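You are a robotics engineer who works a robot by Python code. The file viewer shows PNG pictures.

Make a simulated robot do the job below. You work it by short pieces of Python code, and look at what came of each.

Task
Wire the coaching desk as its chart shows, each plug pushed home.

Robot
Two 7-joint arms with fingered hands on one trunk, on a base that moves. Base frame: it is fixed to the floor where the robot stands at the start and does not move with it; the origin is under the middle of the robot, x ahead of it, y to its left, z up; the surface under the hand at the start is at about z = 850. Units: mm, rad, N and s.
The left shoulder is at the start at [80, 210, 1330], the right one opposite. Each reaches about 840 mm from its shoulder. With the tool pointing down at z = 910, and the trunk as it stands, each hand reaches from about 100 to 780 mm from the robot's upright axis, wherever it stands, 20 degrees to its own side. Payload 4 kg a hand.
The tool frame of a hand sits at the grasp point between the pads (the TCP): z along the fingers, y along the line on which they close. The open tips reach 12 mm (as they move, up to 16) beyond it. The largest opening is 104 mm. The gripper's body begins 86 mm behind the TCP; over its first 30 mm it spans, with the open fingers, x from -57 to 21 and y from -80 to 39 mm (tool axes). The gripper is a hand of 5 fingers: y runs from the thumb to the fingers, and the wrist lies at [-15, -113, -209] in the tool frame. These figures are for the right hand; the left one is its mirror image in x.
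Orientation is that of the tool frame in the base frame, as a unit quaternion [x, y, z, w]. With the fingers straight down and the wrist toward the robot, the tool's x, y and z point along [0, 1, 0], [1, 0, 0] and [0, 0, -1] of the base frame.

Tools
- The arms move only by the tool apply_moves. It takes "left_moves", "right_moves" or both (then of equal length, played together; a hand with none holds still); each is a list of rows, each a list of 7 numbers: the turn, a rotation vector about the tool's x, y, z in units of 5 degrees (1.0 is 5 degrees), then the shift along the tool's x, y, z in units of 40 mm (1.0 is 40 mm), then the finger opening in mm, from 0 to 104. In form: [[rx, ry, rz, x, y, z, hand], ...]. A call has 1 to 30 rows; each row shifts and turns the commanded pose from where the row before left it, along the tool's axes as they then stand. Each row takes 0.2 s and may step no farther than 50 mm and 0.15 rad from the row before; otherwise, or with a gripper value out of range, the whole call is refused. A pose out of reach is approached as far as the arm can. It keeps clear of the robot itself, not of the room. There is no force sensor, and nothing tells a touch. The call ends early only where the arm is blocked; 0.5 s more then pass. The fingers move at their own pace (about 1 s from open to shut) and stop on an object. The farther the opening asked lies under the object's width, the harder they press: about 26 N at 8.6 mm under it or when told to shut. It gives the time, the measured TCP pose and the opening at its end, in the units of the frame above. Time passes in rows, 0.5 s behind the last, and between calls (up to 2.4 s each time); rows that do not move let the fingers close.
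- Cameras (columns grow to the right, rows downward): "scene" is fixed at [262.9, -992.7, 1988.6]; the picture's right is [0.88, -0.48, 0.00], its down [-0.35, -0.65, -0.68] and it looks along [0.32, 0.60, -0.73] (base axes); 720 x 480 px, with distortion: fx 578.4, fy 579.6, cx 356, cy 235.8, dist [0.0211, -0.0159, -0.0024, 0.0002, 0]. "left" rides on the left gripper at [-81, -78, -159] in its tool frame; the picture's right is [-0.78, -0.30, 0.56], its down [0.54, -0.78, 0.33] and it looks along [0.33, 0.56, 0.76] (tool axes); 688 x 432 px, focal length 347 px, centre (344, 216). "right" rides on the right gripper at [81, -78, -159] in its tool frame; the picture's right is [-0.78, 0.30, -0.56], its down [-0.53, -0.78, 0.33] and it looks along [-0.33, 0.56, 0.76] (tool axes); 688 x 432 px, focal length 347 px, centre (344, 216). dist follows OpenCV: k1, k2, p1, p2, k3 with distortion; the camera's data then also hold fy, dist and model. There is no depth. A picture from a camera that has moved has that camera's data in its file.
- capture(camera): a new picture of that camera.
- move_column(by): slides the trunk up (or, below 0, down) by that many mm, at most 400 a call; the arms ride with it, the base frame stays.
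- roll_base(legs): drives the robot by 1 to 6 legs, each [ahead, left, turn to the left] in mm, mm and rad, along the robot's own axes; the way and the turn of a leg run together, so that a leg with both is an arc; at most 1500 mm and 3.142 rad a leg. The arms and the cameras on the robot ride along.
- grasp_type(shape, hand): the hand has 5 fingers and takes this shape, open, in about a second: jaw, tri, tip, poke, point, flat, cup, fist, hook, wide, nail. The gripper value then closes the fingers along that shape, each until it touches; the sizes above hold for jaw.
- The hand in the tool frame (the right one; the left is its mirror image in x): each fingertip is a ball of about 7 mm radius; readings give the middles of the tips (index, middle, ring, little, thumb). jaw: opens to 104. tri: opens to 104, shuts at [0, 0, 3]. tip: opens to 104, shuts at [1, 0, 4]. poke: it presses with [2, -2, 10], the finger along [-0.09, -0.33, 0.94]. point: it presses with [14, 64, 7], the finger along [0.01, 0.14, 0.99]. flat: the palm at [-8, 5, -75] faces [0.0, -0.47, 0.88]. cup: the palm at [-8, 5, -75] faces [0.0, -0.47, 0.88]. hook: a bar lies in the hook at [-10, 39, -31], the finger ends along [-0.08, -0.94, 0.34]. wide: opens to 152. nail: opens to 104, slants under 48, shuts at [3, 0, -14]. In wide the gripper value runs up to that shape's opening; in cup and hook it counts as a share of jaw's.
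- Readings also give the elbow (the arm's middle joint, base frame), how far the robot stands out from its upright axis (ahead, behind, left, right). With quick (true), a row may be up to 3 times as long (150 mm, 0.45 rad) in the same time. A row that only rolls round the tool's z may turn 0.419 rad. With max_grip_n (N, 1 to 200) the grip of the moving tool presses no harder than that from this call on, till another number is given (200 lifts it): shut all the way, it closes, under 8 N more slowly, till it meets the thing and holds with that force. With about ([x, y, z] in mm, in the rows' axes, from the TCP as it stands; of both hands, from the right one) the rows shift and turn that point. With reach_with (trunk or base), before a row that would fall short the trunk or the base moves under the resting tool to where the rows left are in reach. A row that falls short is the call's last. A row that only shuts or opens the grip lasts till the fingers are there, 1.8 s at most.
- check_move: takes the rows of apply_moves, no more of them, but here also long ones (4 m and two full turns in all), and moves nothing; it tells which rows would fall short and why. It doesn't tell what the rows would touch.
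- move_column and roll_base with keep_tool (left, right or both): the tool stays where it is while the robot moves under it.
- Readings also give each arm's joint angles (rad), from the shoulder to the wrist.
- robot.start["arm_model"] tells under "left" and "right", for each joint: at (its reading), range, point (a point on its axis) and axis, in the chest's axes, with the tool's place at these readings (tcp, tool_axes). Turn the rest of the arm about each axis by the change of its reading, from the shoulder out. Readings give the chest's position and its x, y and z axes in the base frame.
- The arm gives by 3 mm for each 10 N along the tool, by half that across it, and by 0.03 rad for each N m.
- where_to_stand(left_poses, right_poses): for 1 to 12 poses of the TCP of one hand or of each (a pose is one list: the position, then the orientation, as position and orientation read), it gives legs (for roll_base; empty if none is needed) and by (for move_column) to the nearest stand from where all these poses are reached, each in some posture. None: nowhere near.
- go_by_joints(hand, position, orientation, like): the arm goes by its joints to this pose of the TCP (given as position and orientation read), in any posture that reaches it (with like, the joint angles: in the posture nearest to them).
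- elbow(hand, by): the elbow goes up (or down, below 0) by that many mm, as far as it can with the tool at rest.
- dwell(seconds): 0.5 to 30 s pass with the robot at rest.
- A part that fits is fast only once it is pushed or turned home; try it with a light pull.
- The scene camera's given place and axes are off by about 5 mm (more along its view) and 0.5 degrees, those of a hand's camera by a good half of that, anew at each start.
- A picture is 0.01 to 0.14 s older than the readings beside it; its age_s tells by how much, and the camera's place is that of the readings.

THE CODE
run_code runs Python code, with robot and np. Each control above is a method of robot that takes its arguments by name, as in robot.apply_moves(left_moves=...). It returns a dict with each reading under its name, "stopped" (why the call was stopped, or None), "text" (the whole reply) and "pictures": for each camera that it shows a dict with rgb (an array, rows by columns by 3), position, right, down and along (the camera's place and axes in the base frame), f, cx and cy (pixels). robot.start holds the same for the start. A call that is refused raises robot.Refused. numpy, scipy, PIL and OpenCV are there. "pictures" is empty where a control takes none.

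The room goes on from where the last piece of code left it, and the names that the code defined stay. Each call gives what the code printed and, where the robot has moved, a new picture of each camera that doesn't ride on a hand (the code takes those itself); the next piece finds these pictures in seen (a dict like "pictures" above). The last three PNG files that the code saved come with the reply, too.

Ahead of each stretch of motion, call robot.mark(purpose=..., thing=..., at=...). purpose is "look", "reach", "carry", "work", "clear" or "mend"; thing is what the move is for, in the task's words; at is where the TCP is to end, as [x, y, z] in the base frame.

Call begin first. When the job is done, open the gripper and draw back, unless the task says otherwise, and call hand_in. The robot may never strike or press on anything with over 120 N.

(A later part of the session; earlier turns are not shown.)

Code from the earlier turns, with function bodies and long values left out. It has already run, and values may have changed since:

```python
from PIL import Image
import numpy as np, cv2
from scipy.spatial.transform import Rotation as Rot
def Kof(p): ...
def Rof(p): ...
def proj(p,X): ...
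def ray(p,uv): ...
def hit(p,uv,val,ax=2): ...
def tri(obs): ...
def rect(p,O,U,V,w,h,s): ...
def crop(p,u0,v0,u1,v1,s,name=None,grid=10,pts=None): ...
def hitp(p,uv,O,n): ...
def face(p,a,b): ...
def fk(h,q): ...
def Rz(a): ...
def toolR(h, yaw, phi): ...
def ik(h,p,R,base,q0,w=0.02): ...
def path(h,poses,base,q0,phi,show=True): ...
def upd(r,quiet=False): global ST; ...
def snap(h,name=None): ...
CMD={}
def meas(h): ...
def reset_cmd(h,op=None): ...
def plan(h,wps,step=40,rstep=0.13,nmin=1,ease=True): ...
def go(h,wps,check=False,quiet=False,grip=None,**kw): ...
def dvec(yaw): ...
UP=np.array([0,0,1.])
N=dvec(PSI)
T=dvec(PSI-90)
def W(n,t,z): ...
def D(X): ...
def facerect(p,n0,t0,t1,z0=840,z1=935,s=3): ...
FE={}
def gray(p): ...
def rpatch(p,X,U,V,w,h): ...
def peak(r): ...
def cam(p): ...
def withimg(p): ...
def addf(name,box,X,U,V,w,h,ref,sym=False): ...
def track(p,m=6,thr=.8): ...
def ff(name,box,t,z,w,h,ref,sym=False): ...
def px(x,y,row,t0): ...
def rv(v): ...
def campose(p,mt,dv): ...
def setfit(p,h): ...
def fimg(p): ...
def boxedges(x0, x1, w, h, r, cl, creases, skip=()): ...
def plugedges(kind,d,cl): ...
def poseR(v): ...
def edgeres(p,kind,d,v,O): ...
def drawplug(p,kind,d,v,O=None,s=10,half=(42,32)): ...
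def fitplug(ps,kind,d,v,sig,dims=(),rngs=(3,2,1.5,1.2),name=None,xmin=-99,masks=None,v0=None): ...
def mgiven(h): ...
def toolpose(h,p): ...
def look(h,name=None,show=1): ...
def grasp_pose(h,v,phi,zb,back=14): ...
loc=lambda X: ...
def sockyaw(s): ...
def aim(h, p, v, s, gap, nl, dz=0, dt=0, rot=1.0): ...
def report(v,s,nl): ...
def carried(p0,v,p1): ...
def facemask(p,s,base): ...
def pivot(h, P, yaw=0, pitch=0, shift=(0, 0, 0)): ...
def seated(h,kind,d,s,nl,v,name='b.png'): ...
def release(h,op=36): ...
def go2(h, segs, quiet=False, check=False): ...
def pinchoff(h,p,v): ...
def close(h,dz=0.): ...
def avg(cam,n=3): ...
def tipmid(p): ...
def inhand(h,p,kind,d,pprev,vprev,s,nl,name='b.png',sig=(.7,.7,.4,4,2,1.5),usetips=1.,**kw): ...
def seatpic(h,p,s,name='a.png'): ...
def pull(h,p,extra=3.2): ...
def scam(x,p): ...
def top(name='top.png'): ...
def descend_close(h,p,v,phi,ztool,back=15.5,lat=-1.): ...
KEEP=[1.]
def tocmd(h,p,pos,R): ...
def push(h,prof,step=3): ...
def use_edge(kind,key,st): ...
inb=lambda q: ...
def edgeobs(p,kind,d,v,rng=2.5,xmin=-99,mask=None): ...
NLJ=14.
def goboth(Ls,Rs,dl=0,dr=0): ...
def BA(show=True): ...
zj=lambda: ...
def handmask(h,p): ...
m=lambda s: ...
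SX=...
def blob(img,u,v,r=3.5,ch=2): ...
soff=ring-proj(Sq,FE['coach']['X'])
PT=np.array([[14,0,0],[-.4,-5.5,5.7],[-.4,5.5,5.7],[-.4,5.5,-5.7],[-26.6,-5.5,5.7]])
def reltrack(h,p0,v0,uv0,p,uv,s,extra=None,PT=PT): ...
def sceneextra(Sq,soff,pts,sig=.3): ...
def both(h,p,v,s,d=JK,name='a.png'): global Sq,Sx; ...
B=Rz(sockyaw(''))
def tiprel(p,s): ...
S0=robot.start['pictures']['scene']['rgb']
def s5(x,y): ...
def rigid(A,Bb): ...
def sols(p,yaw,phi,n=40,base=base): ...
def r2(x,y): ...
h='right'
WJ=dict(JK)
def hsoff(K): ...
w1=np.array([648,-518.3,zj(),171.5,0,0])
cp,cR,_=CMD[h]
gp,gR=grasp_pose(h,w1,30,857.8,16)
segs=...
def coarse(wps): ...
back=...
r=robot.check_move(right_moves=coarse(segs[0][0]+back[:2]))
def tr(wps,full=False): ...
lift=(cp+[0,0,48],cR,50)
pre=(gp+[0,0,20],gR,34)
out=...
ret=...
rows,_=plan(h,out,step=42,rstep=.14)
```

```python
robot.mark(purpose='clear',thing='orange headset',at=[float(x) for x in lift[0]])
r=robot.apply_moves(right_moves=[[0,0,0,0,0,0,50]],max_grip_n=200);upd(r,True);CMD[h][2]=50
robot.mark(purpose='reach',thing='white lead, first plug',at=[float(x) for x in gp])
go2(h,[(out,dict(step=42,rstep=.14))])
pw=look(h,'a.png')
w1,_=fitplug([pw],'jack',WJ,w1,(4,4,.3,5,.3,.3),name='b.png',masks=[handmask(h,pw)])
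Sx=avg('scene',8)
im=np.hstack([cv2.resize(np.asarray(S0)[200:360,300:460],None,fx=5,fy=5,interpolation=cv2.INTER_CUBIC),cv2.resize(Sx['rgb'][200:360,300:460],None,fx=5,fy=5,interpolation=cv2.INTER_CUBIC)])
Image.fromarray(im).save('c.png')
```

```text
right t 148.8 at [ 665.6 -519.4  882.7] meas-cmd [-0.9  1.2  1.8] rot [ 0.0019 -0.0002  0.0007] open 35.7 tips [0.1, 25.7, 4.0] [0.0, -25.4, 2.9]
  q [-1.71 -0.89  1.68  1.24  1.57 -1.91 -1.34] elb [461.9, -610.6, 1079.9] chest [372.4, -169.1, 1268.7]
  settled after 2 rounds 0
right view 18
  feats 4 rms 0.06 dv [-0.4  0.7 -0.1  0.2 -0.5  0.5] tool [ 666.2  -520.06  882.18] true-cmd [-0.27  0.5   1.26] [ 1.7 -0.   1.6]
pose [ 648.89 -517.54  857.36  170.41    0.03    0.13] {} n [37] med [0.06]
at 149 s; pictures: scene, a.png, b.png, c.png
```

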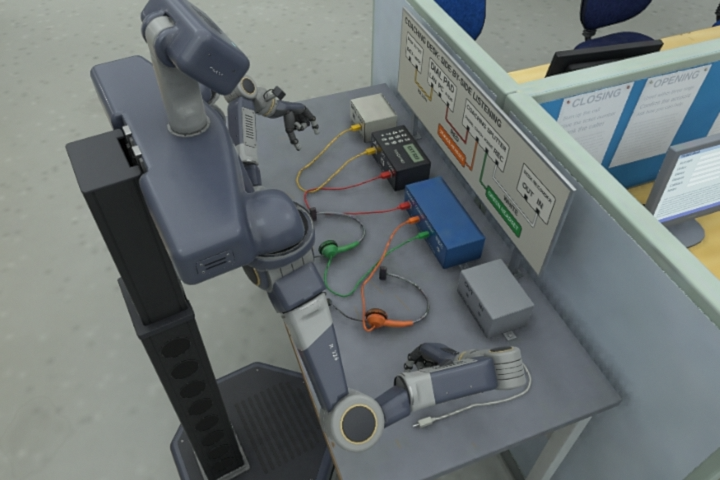

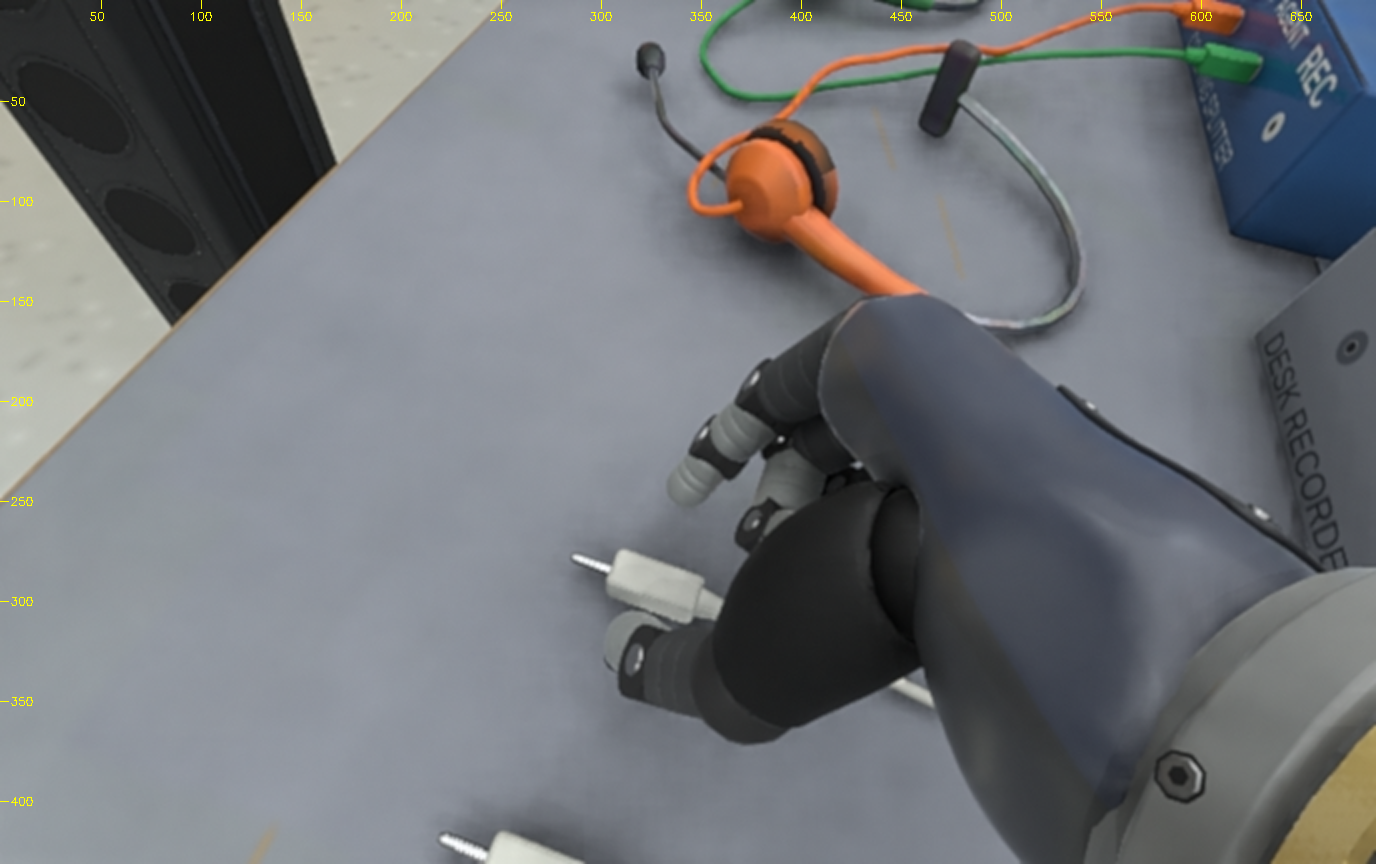

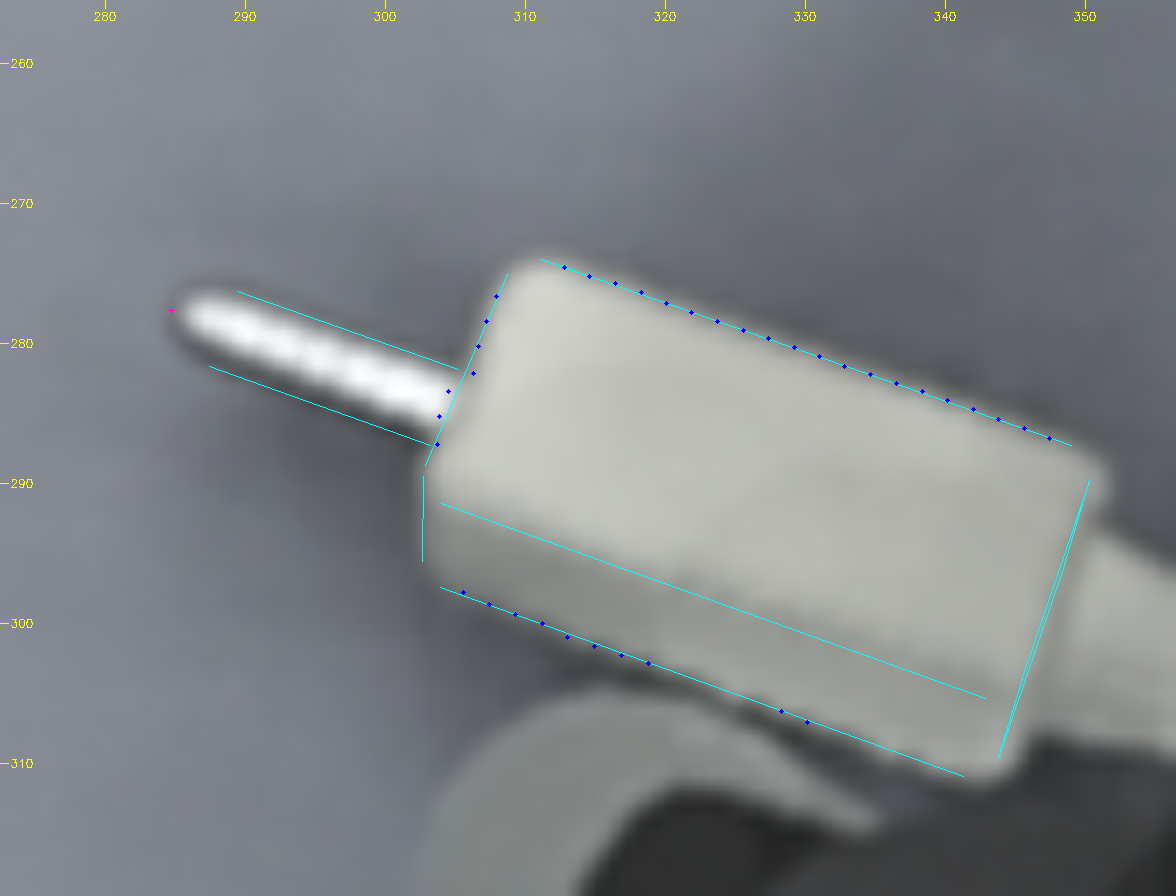

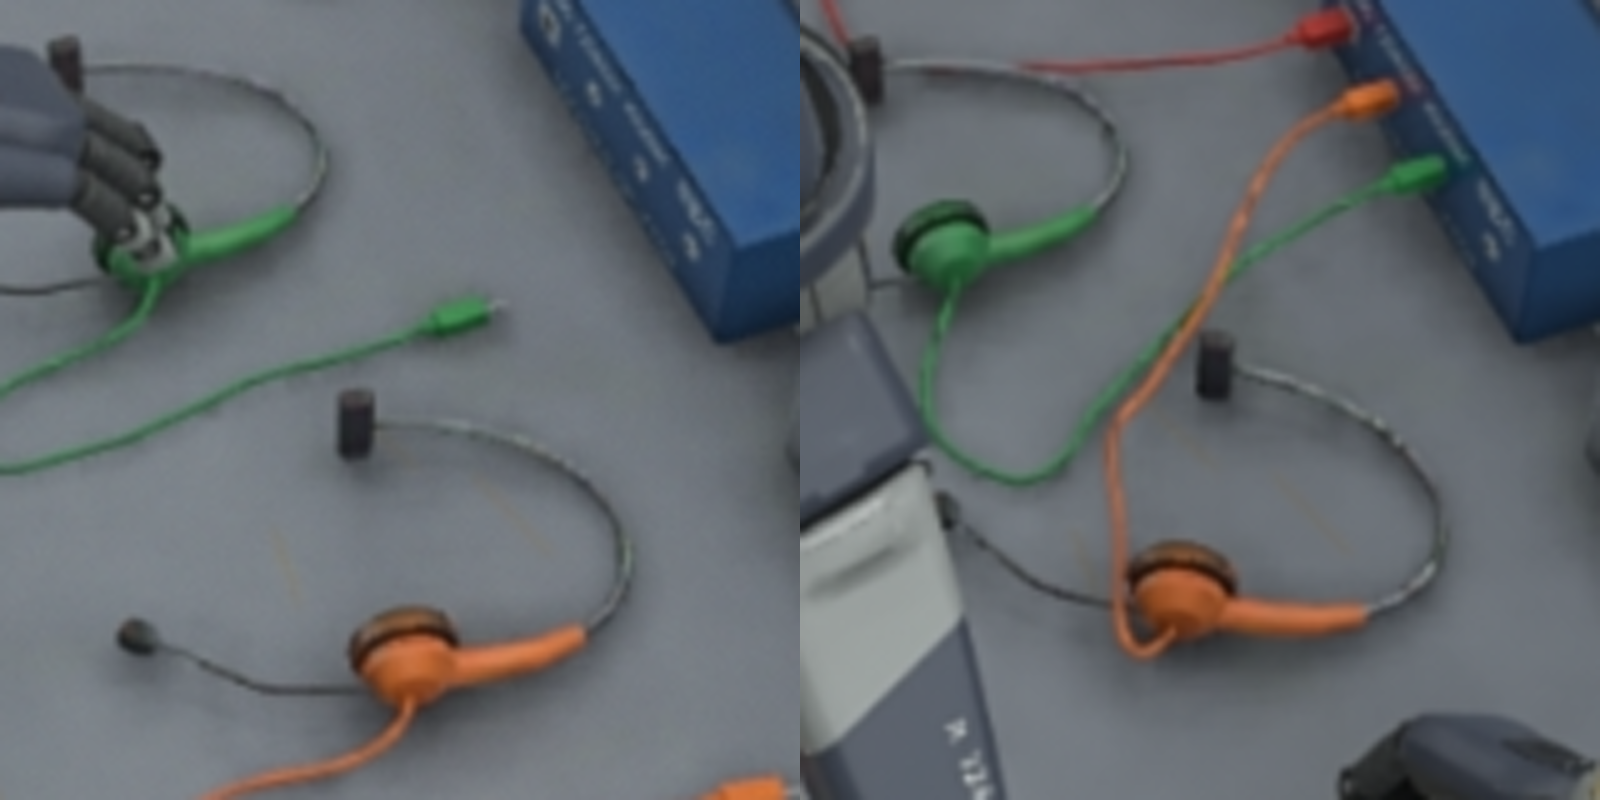

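```python
Sq=scam(SX,Sx);hsoff(dict(pad=(415,365),arm=(565,614),mic=(146,510),exit=(372,627),cup=(382,590)))
print(zj())
KEEP[0]=.6
pg=descend_close(h,pw,w1,30,860.5,back=16);KEEP[0]=1
wg,_=fitplug([pg],'jack',WJ,w1,(3,3,.4,5,1,1),name='b.png',masks=[handmask(h,pg)])
pinchoff(h,pg,wg)
```

```text
turn -17.0 {'pad': 48, 'arm': 14, 'mic': 73, 'exit': 43, 'cup': 37}
  cup [10.5 36.8] 38.2
  mid [28.  27.2] 39.0
  bandc [22.5 20.2] 30.3
857.018006707556
right t 151.5 at [ 666.3 -518.4  861.7] meas-cmd [-1.   3.   1.5] rot [-0.0051 -0.0015  0.0049] open 17.1 tips [1.0, 9.9, 2.2] [1.2, -10.7, 1.1]
right view 19
  feats 3 rms 0.04 dv [-0.3 -0.2 -0.4 -2.3  1.5 -0.3] tool [ 666.49 -521.23  862.53] true-cmd [-0.82  0.2   2.33] [-4.9 -0.6  3.7]
pose [ 647.72 -518.97  857.35  174.04    0.24    0.14] {} n [21] med [0.05]
  pinch middle in plug frame [-17.1   0.6   4.2]
at 152 s; pictures: scene, b.png
```

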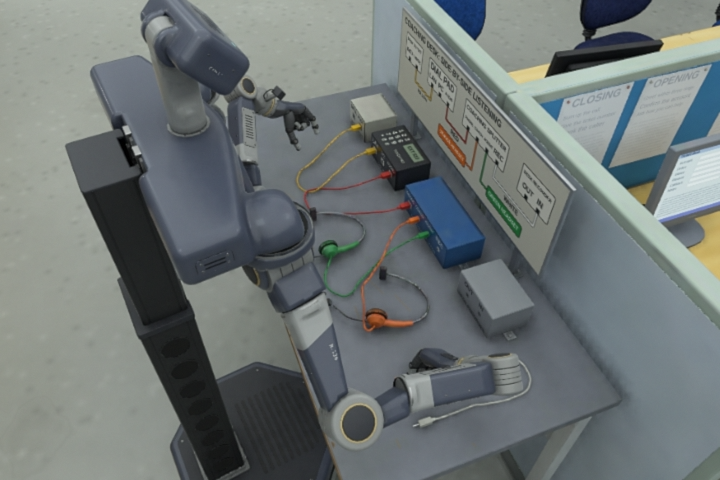

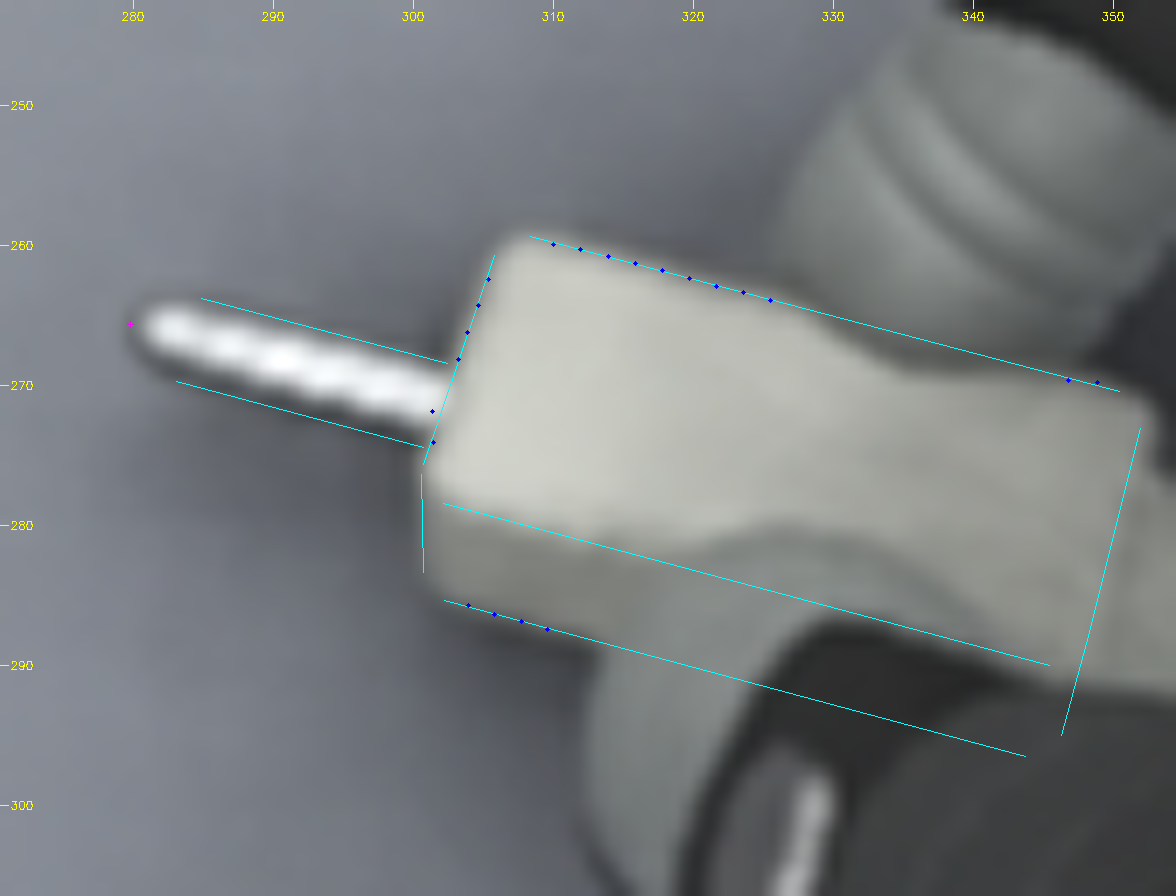

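```python
robot.mark(purpose='carry',thing='white lead, first plug to REC',at=[float(x) for x in FE['rec']['X']-36*N+[0,0,4]])
cp,cR,_=CMD[h]
go(h,[(cp+[1,0,22],cR,0)],step=8,quiet=True)
pg2=look(h)
wg2=inhand(h,pg2,'jack',WJ,pg,wg,'rec',NLJ);pinchoff(h,pg2,wg2)
```

```text
right t 152.8 at [ 667.1 -519.5  883.8] meas-cmd [-1.2  1.9  1.6] rot [-0.0056 -0.0014  0.003 ] open 14.1 tips [0.8, 10.8, 3.5] [1.3, -12.0, 2.3]
right view 20
  feats 5 rms 0.07 dv [-0.3  2.4 -0.3 -1.   0.7 -0.5] tool [ 668.18 -520.61  884.33] true-cmd [-0.13  0.82  2.13] [-6.8 -0.   2.8]
  tips moved (ahead,left,up) [-0.59 -0.19 -1.11] prior [ 648.7  -518.56  877.99  174.      0.21    0.24]
pose [ 648.93 -517.94  878.07  171.83    0.06    0.68] {} n [21] med [0.05]
  tip vs rec: ahead -245.39 left -312.58 up -12.82 | yaw 179.7 pitch 0.1 roll 0.7
  pinch middle in plug frame [-17.1   0.5   4.3]
at 153 s; pictures: scene, b.png
```

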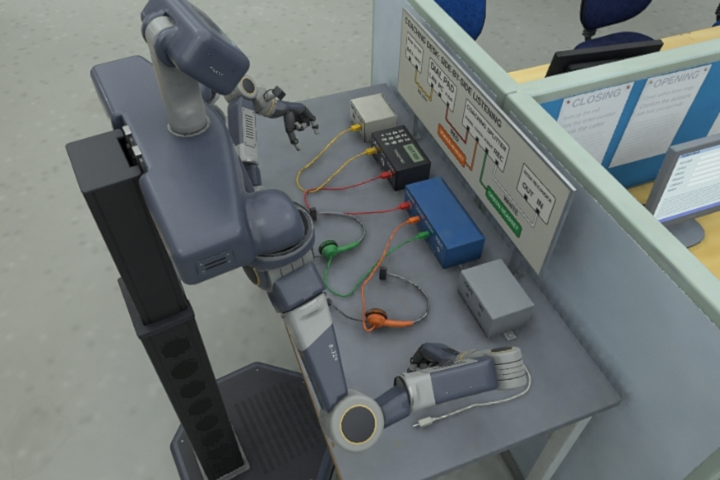

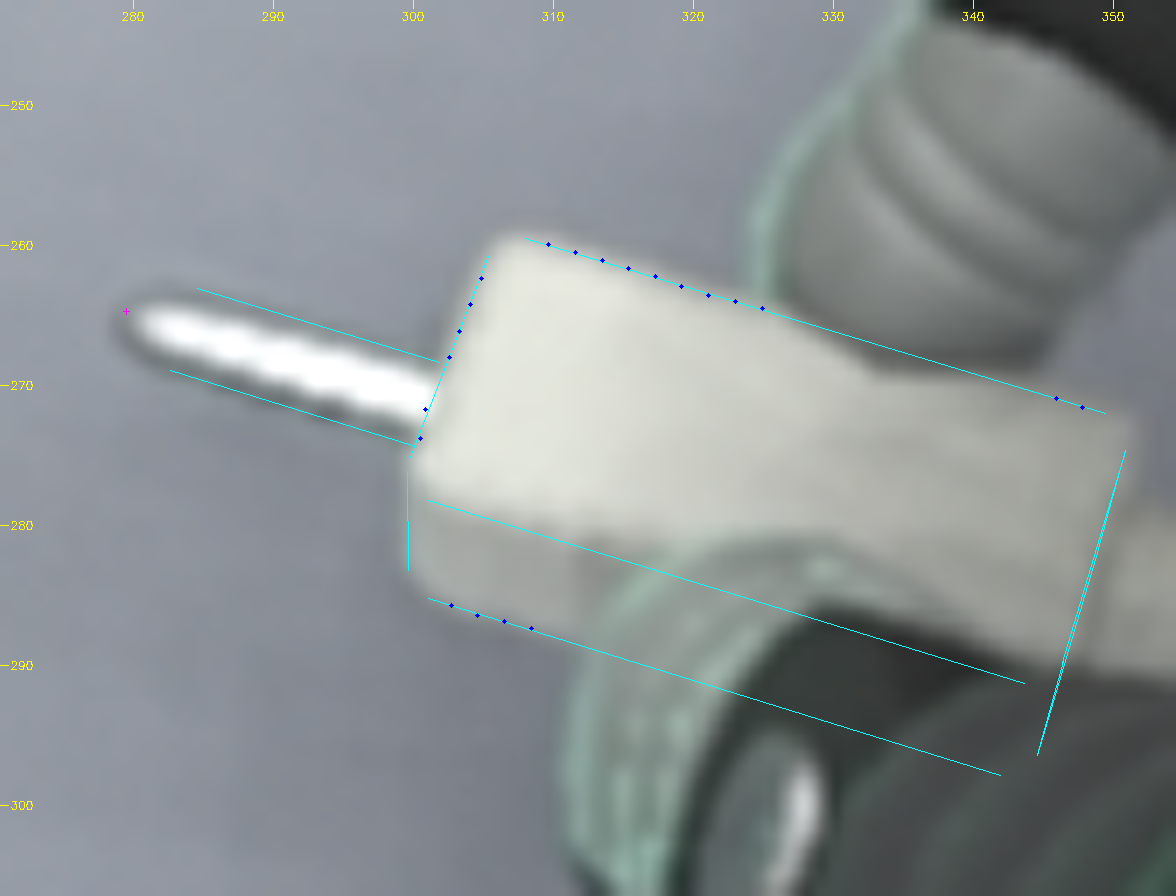

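```python
KEEP[0]=0.
ap,aR=aim(h,pg2,wg2,'rec',10,NLJ);KEEP[0]=1
print(ap)
wps=[(np.array([700,-495,925.]),toolR(h,130,30),0),(np.array([755,-425,948.]),toolR(h,85,30),0),(np.array([805,-320,950.]),toolR(h,40,30),0),(ap-22*N+10*T+[0,0,22],Rz(8)@aR,0),(ap,aR,0)]
segs=[(wps,dict(step=36,rstep=.135))]
go2(h,segs,check=True)
```

```text
[ 877.87889319 -233.95335091  897.12285326]
25 rows: every row is in reach
right fingertips at the last pose, as now bent (base frame): [[877.0, -244.0, 895.0], [840.0, -225.0, 944.0], [823.0, -220.0, 942.0], [809.0, -217.0, 939.0], [880.0, -221.0, 896.0]]
at 153 s; pictures: scene
```

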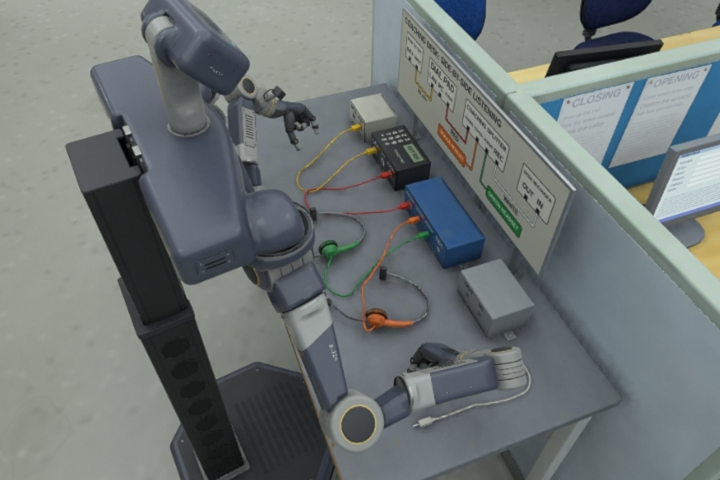

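```python
go2(h,segs)
p1=look(h,'a.png')
v1=inhand(h,p1,'jack',WJ,pg2,wg2,'rec',NLJ,usetips=0.5);pinchoff(h,p1,v1)
top('c.png')
```

```text
right t 158.9 at [ 877.4 -230.4  896.9] meas-cmd [-0.5  3.6 -0.2] rot [-0.0059  0.0008 -0.0003] open 14.2 tips [0.3, 10.4, 3.3] [1.3, -12.0, 2.3]
  q [-0.88  0.55  0.28  1.19 -0.98 -1.82  2.35] elb [537.1, -266.8, 1001.8] chest [374.0, -167.4, 1268.7]
right view 21
  feats 5 rms 0.09 dv [ 0.2 -0.6  0.7  0.2 -0.4 -0.3] tool [ 876.66 -231.14  897.02] true-cmd [-1.22  2.81 -0.1 ] [-6.6  1.1 -1.5]
  tips moved (ahead,left,up) [-0.26  0.21 -0.04] prior [ 895.56 -234.02  890.82   -8.1    -0.04   -0.74]
pose [ 895.98 -233.93  890.85   -9.57   -0.1    -0.22] {} n [20] med [0.08]
  tip vs rec: ahead -11.53 left 2.06 up 0.10 | yaw -1.7 pitch -0.1 roll -0.2
  pinch middle in plug frame [-17.4   0.3   4.2]
at 159 s; pictures: scene, a.png, b.png, c.png
```

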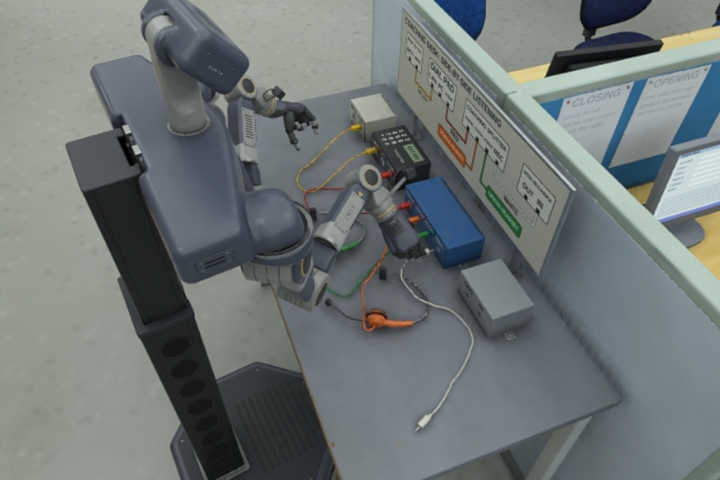

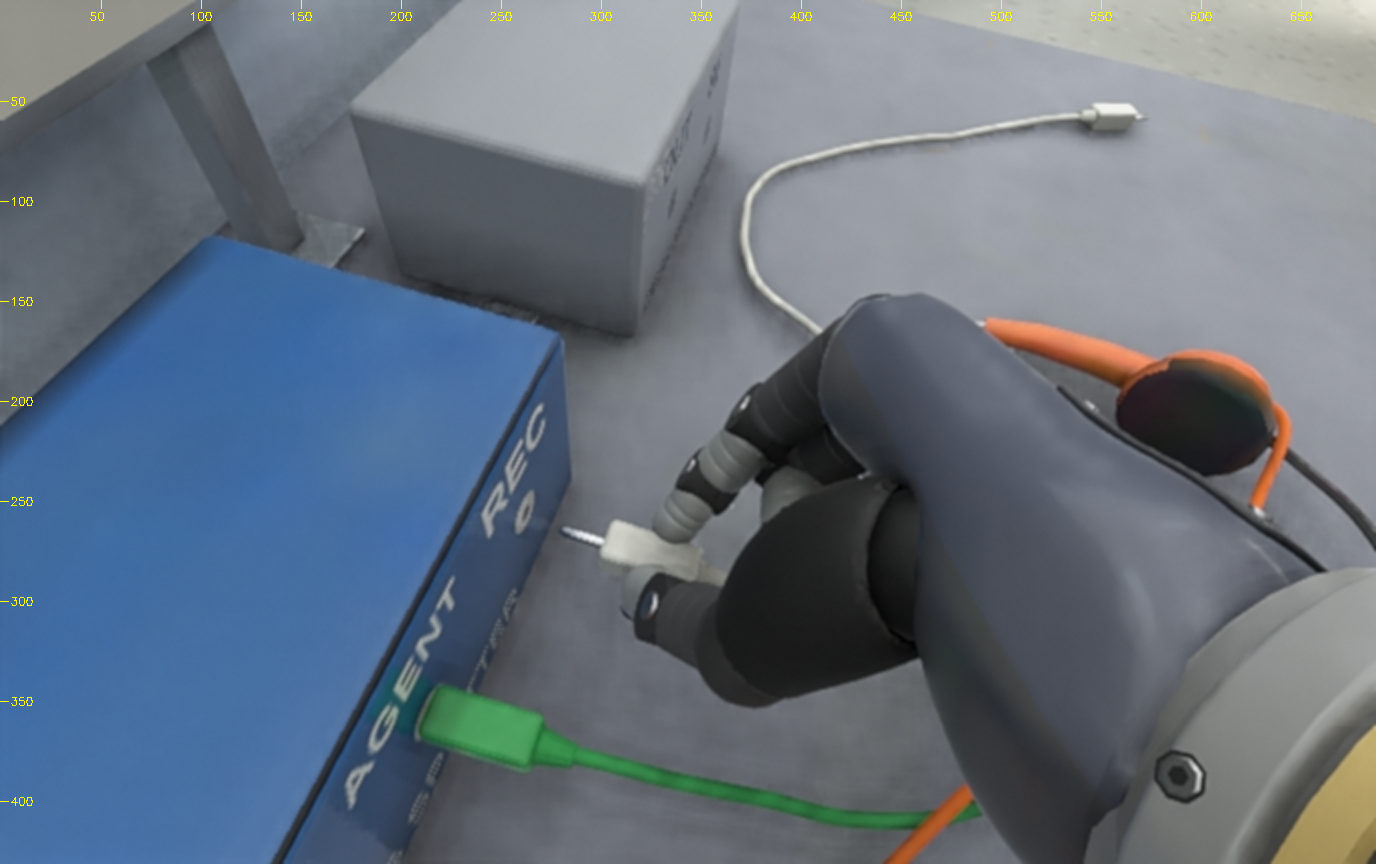

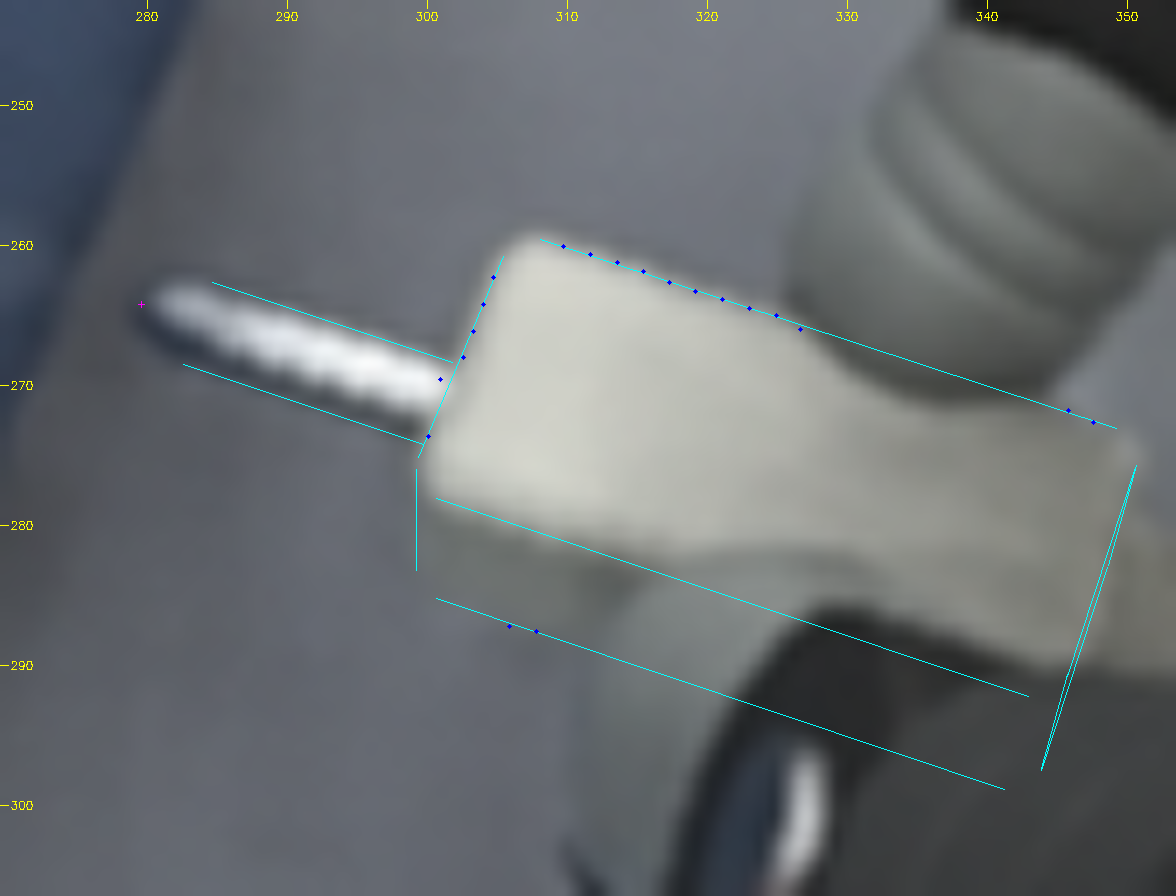

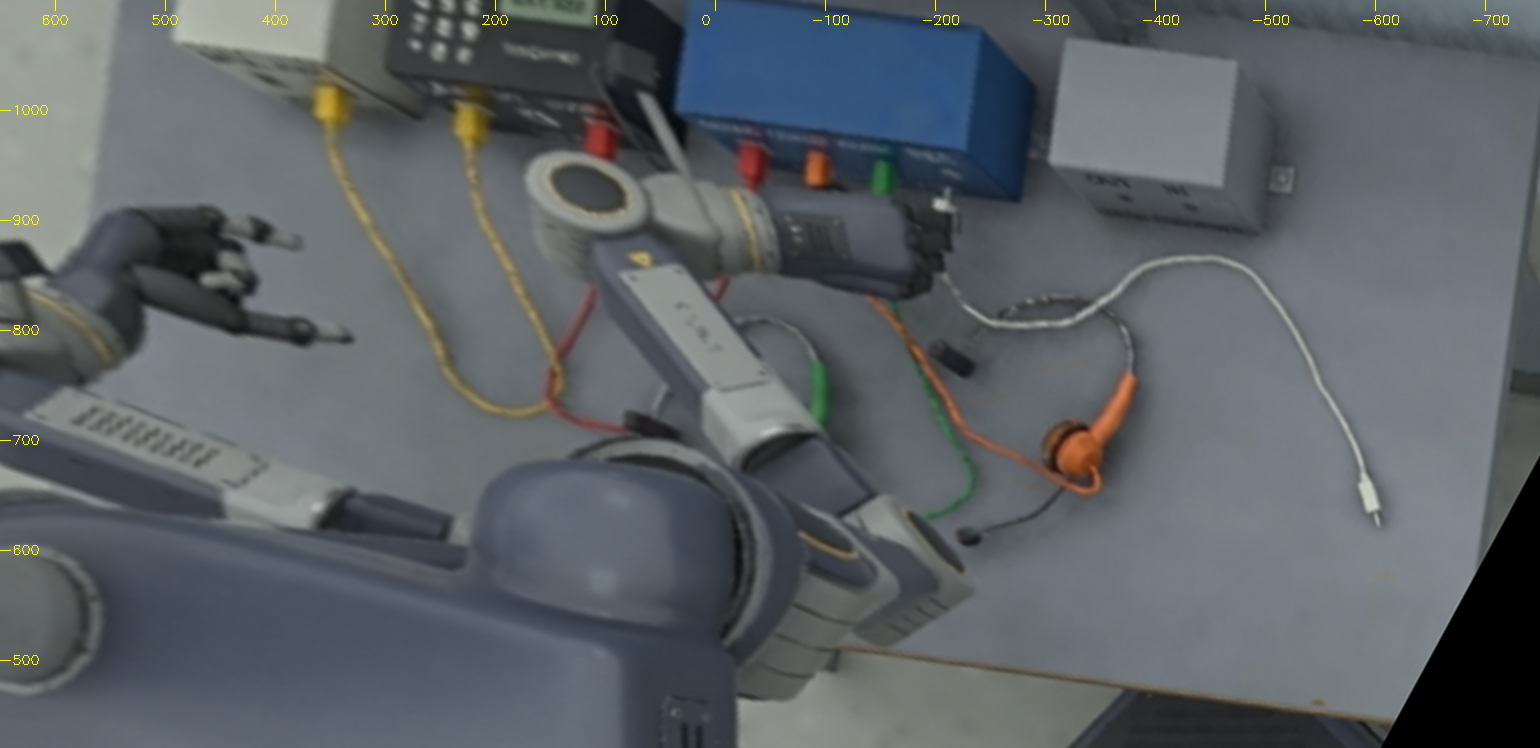

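```python
both(h,p1,v1,'rec',d=WJ)
print(PT, soff)
A=crop(pg2,272,250,360,305,9);Bb=crop(p1,272,250,360,305,9);Image.fromarray(np.vstack([A,Bb])).save('c.png')
```

```text
[[ 14.    0.    0. ]
 [ -0.4  -5.5   5.7]
 [ -0.4   5.5   5.7]
 [ -0.4   5.5  -5.7]
 [-26.6  -5.5   5.7]] [-0.16003204 -0.4542282 ]
at 159 s; pictures: a.png, b.png, c.png
```

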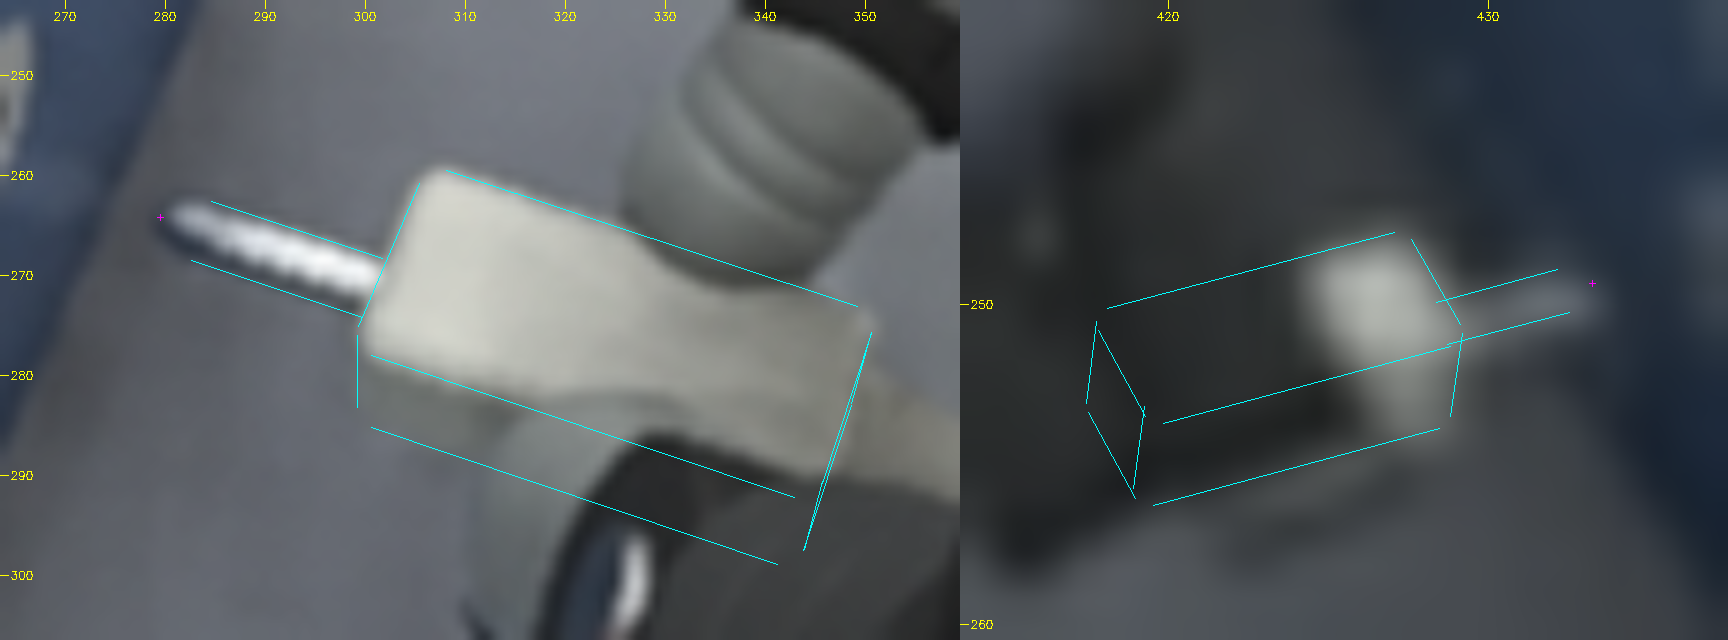

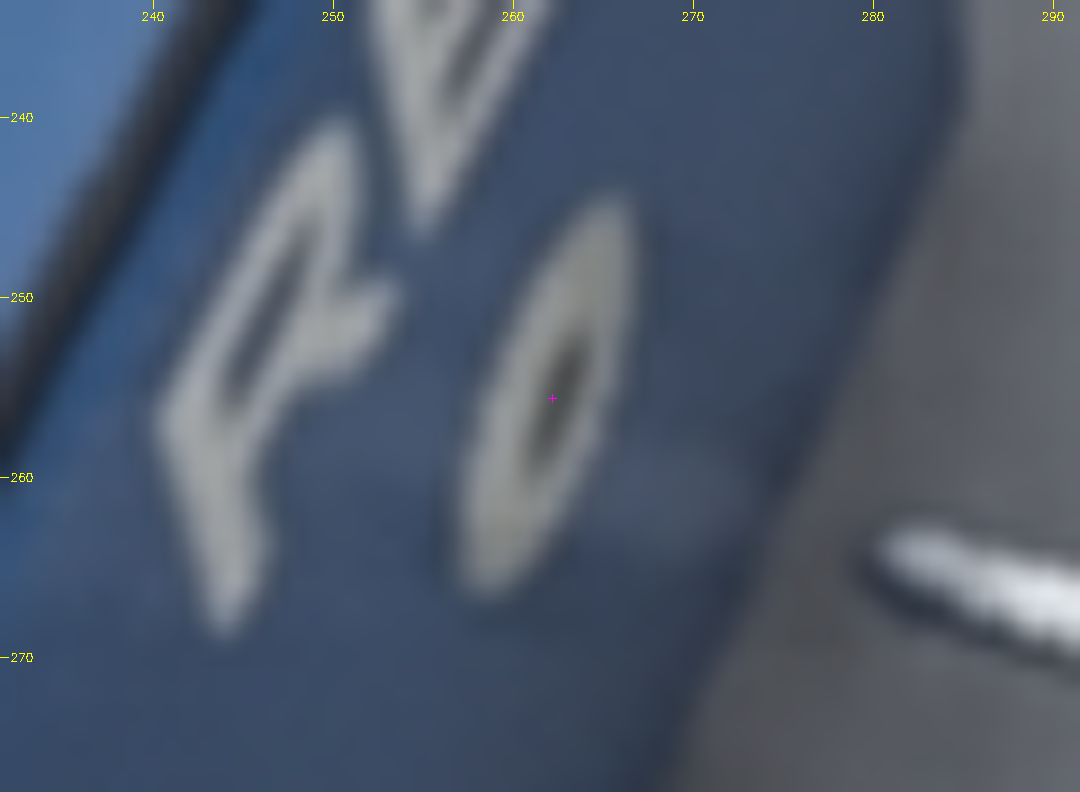

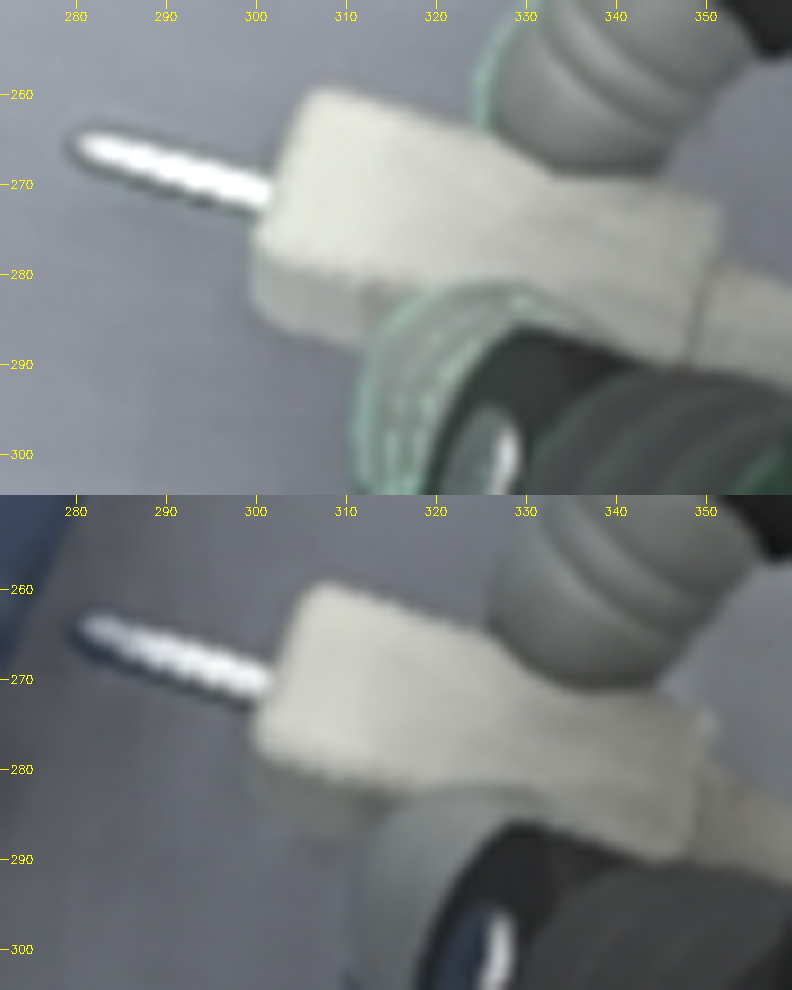

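```python
Sx=avg('scene',16);Sq=scam(SX,Sx);Sq['cx']=Sq['cx']+soff[0];Sq['cy']=Sq['cy']+soff[1]
def enh(p,u0,v0,u1,v1,s,name,pts=None,g=2.2):
    q=dict(p);q['rgb']=np.clip(p['rgb'].astype(float)*g,0,255).astype(np.uint8);return crop(q,u0,v0,u1,v1,s,name,grid=2,pts=pts)
ring=[FE['rec']['X']+6*(np.cos(a)*T+np.sin(a)*UP) for a in np.arange(8)*np.pi/4]
pts=[proj(Sq,FE['rec']['X'])]+[proj(Sq,x) for x in ring]+[proj(Sq,v1[:3]+poseR(v1)@np.array([k,0,0])) for k in (4,8,12)]
enh(Sq,420,240,446,258,50,'a.png',pts,1.8);print(pts[0],pts[-3:])
print(proj(Sq,FE['rec']['X']+UP)-pts[0],proj(Sq,FE['rec']['X']-T)-pts[0],proj(Sq,FE['rec']['X']+N)-pts[0])
```

```text
[437.7175019  248.74433135] [array([429.65300356, 250.32055029]), array([431.09975753, 249.93344733]), array([432.54480554, 249.54679179])]
[ 0.04288244 -0.26180335] [-0.17774002 -0.27558606] [ 0.35348842 -0.10596149]
at 159 s; pictures: a.png
```

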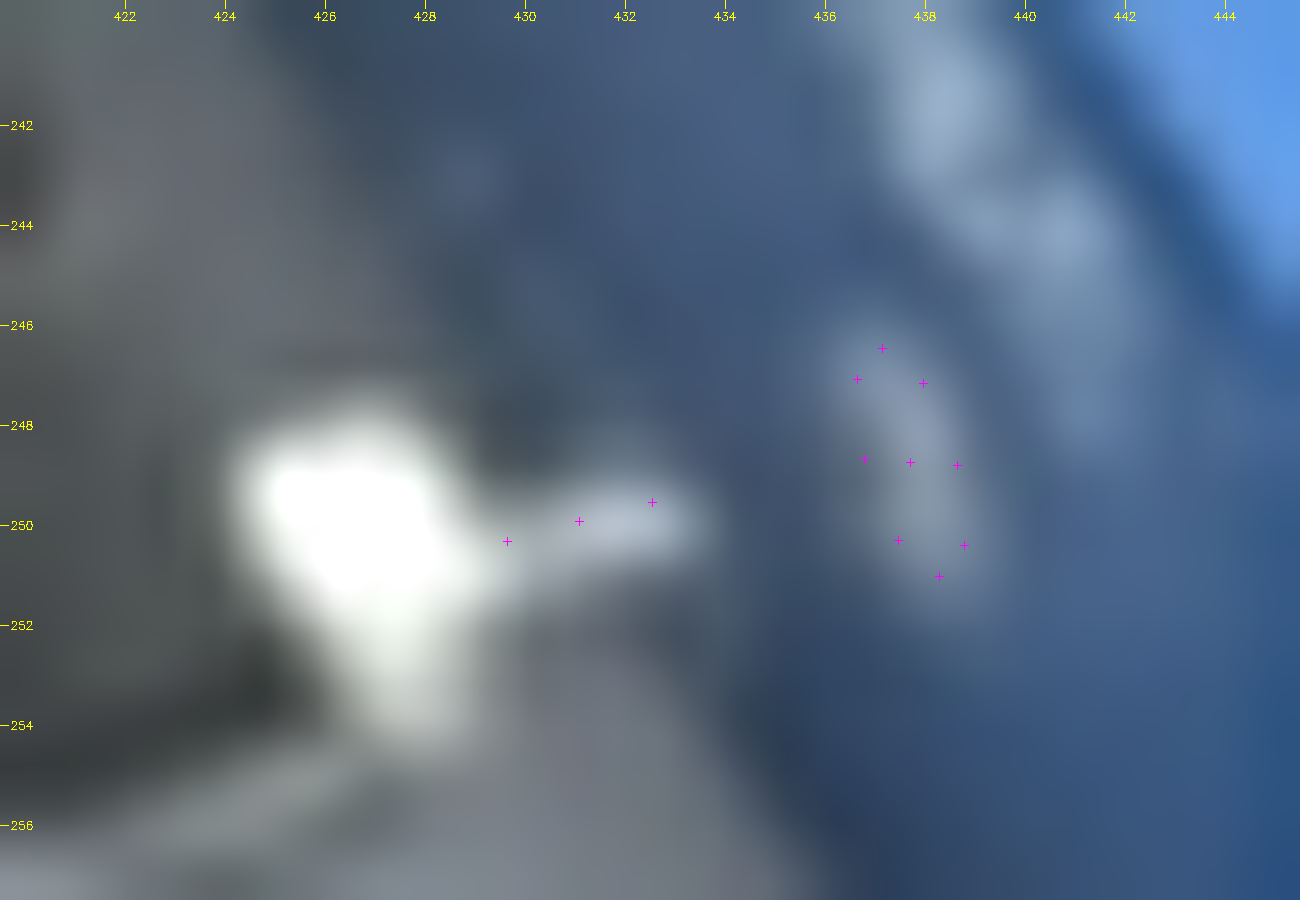

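```python
KEEP[0]=.6
v1c=v1.copy();v1c[:3]+=-.45*UP+.2*T
a_=aim(h,p1,v1c,'rec',1.5,NLJ);KEEP[0]=1
print(B.T@(a_[0]-CMD[h][0]))
go(h,[(*a_,0)],step=4,nmin=3,quiet=True)
p2=look(h)
v2=inhand(h,p2,'jack',WJ,p1,v1c,'rec',NLJ,usetips=0.5,name=None)
both(h,p2,v2,'rec',d=WJ)
def scenepin(v,s,name='c.png'):
    Sx=avg('scene',16);Sq=scam(SX,Sx);Sq['cx']=Sq['cx']+soff[0];Sq['cy']=Sq['cy']+soff[1]
    ring=[FE[s]['X']+6*(np.cos(a)*T+np.sin(a)*UP) for a in np.arange(8)*np.pi/4]
    pts=[proj(Sq,FE[s]['X'])]+[proj(Sq,x) for x in ring]+[proj(Sq,v[:3]+poseR(v)@np.array([k,0,0])) for k in (4,8,12)]
    u,w=pts[0].round().astype(int);enh(Sq,u-17,w-8,u+7,w+10,50,name,pts,1.6)
scenepin(v2,'rec')
```

```text
[ 9.39640353 -1.8327511   0.36885436]
right t 160.2 at [ 884.9 -235.7  897.7] meas-cmd [-2.   1.4  0.2] rot [-0.0057 -0.002   0.0001] open 14.2 tips [0.3, 10.4, 3.3] [1.3, -12.0, 2.3]
right view 22
  feats 5 rms 0.03 dv [ 0.8 -0.5  0.1  0.1 -0.1  1.3] tool [ 885.24 -235.72  897.9 ] true-cmd [-1.69  1.33  0.41] [-5.1  0.2 -0. ]
  tips moved (ahead,left,up) [0. 0. 0.] prior [ 904.66 -238.08  891.28   -7.77   -0.02    0.1 ]
pose [ 904.89 -238.22  891.34   -7.43   -2.8     0.42] {} n [23] med [0.05]
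  tip vs rec: ahead -2.08 left -0.48 up 1.24 | yaw 0.4 pitch -2.8 roll 0.4
at 160 s; pictures: scene, a.png, b.png, c.png
```

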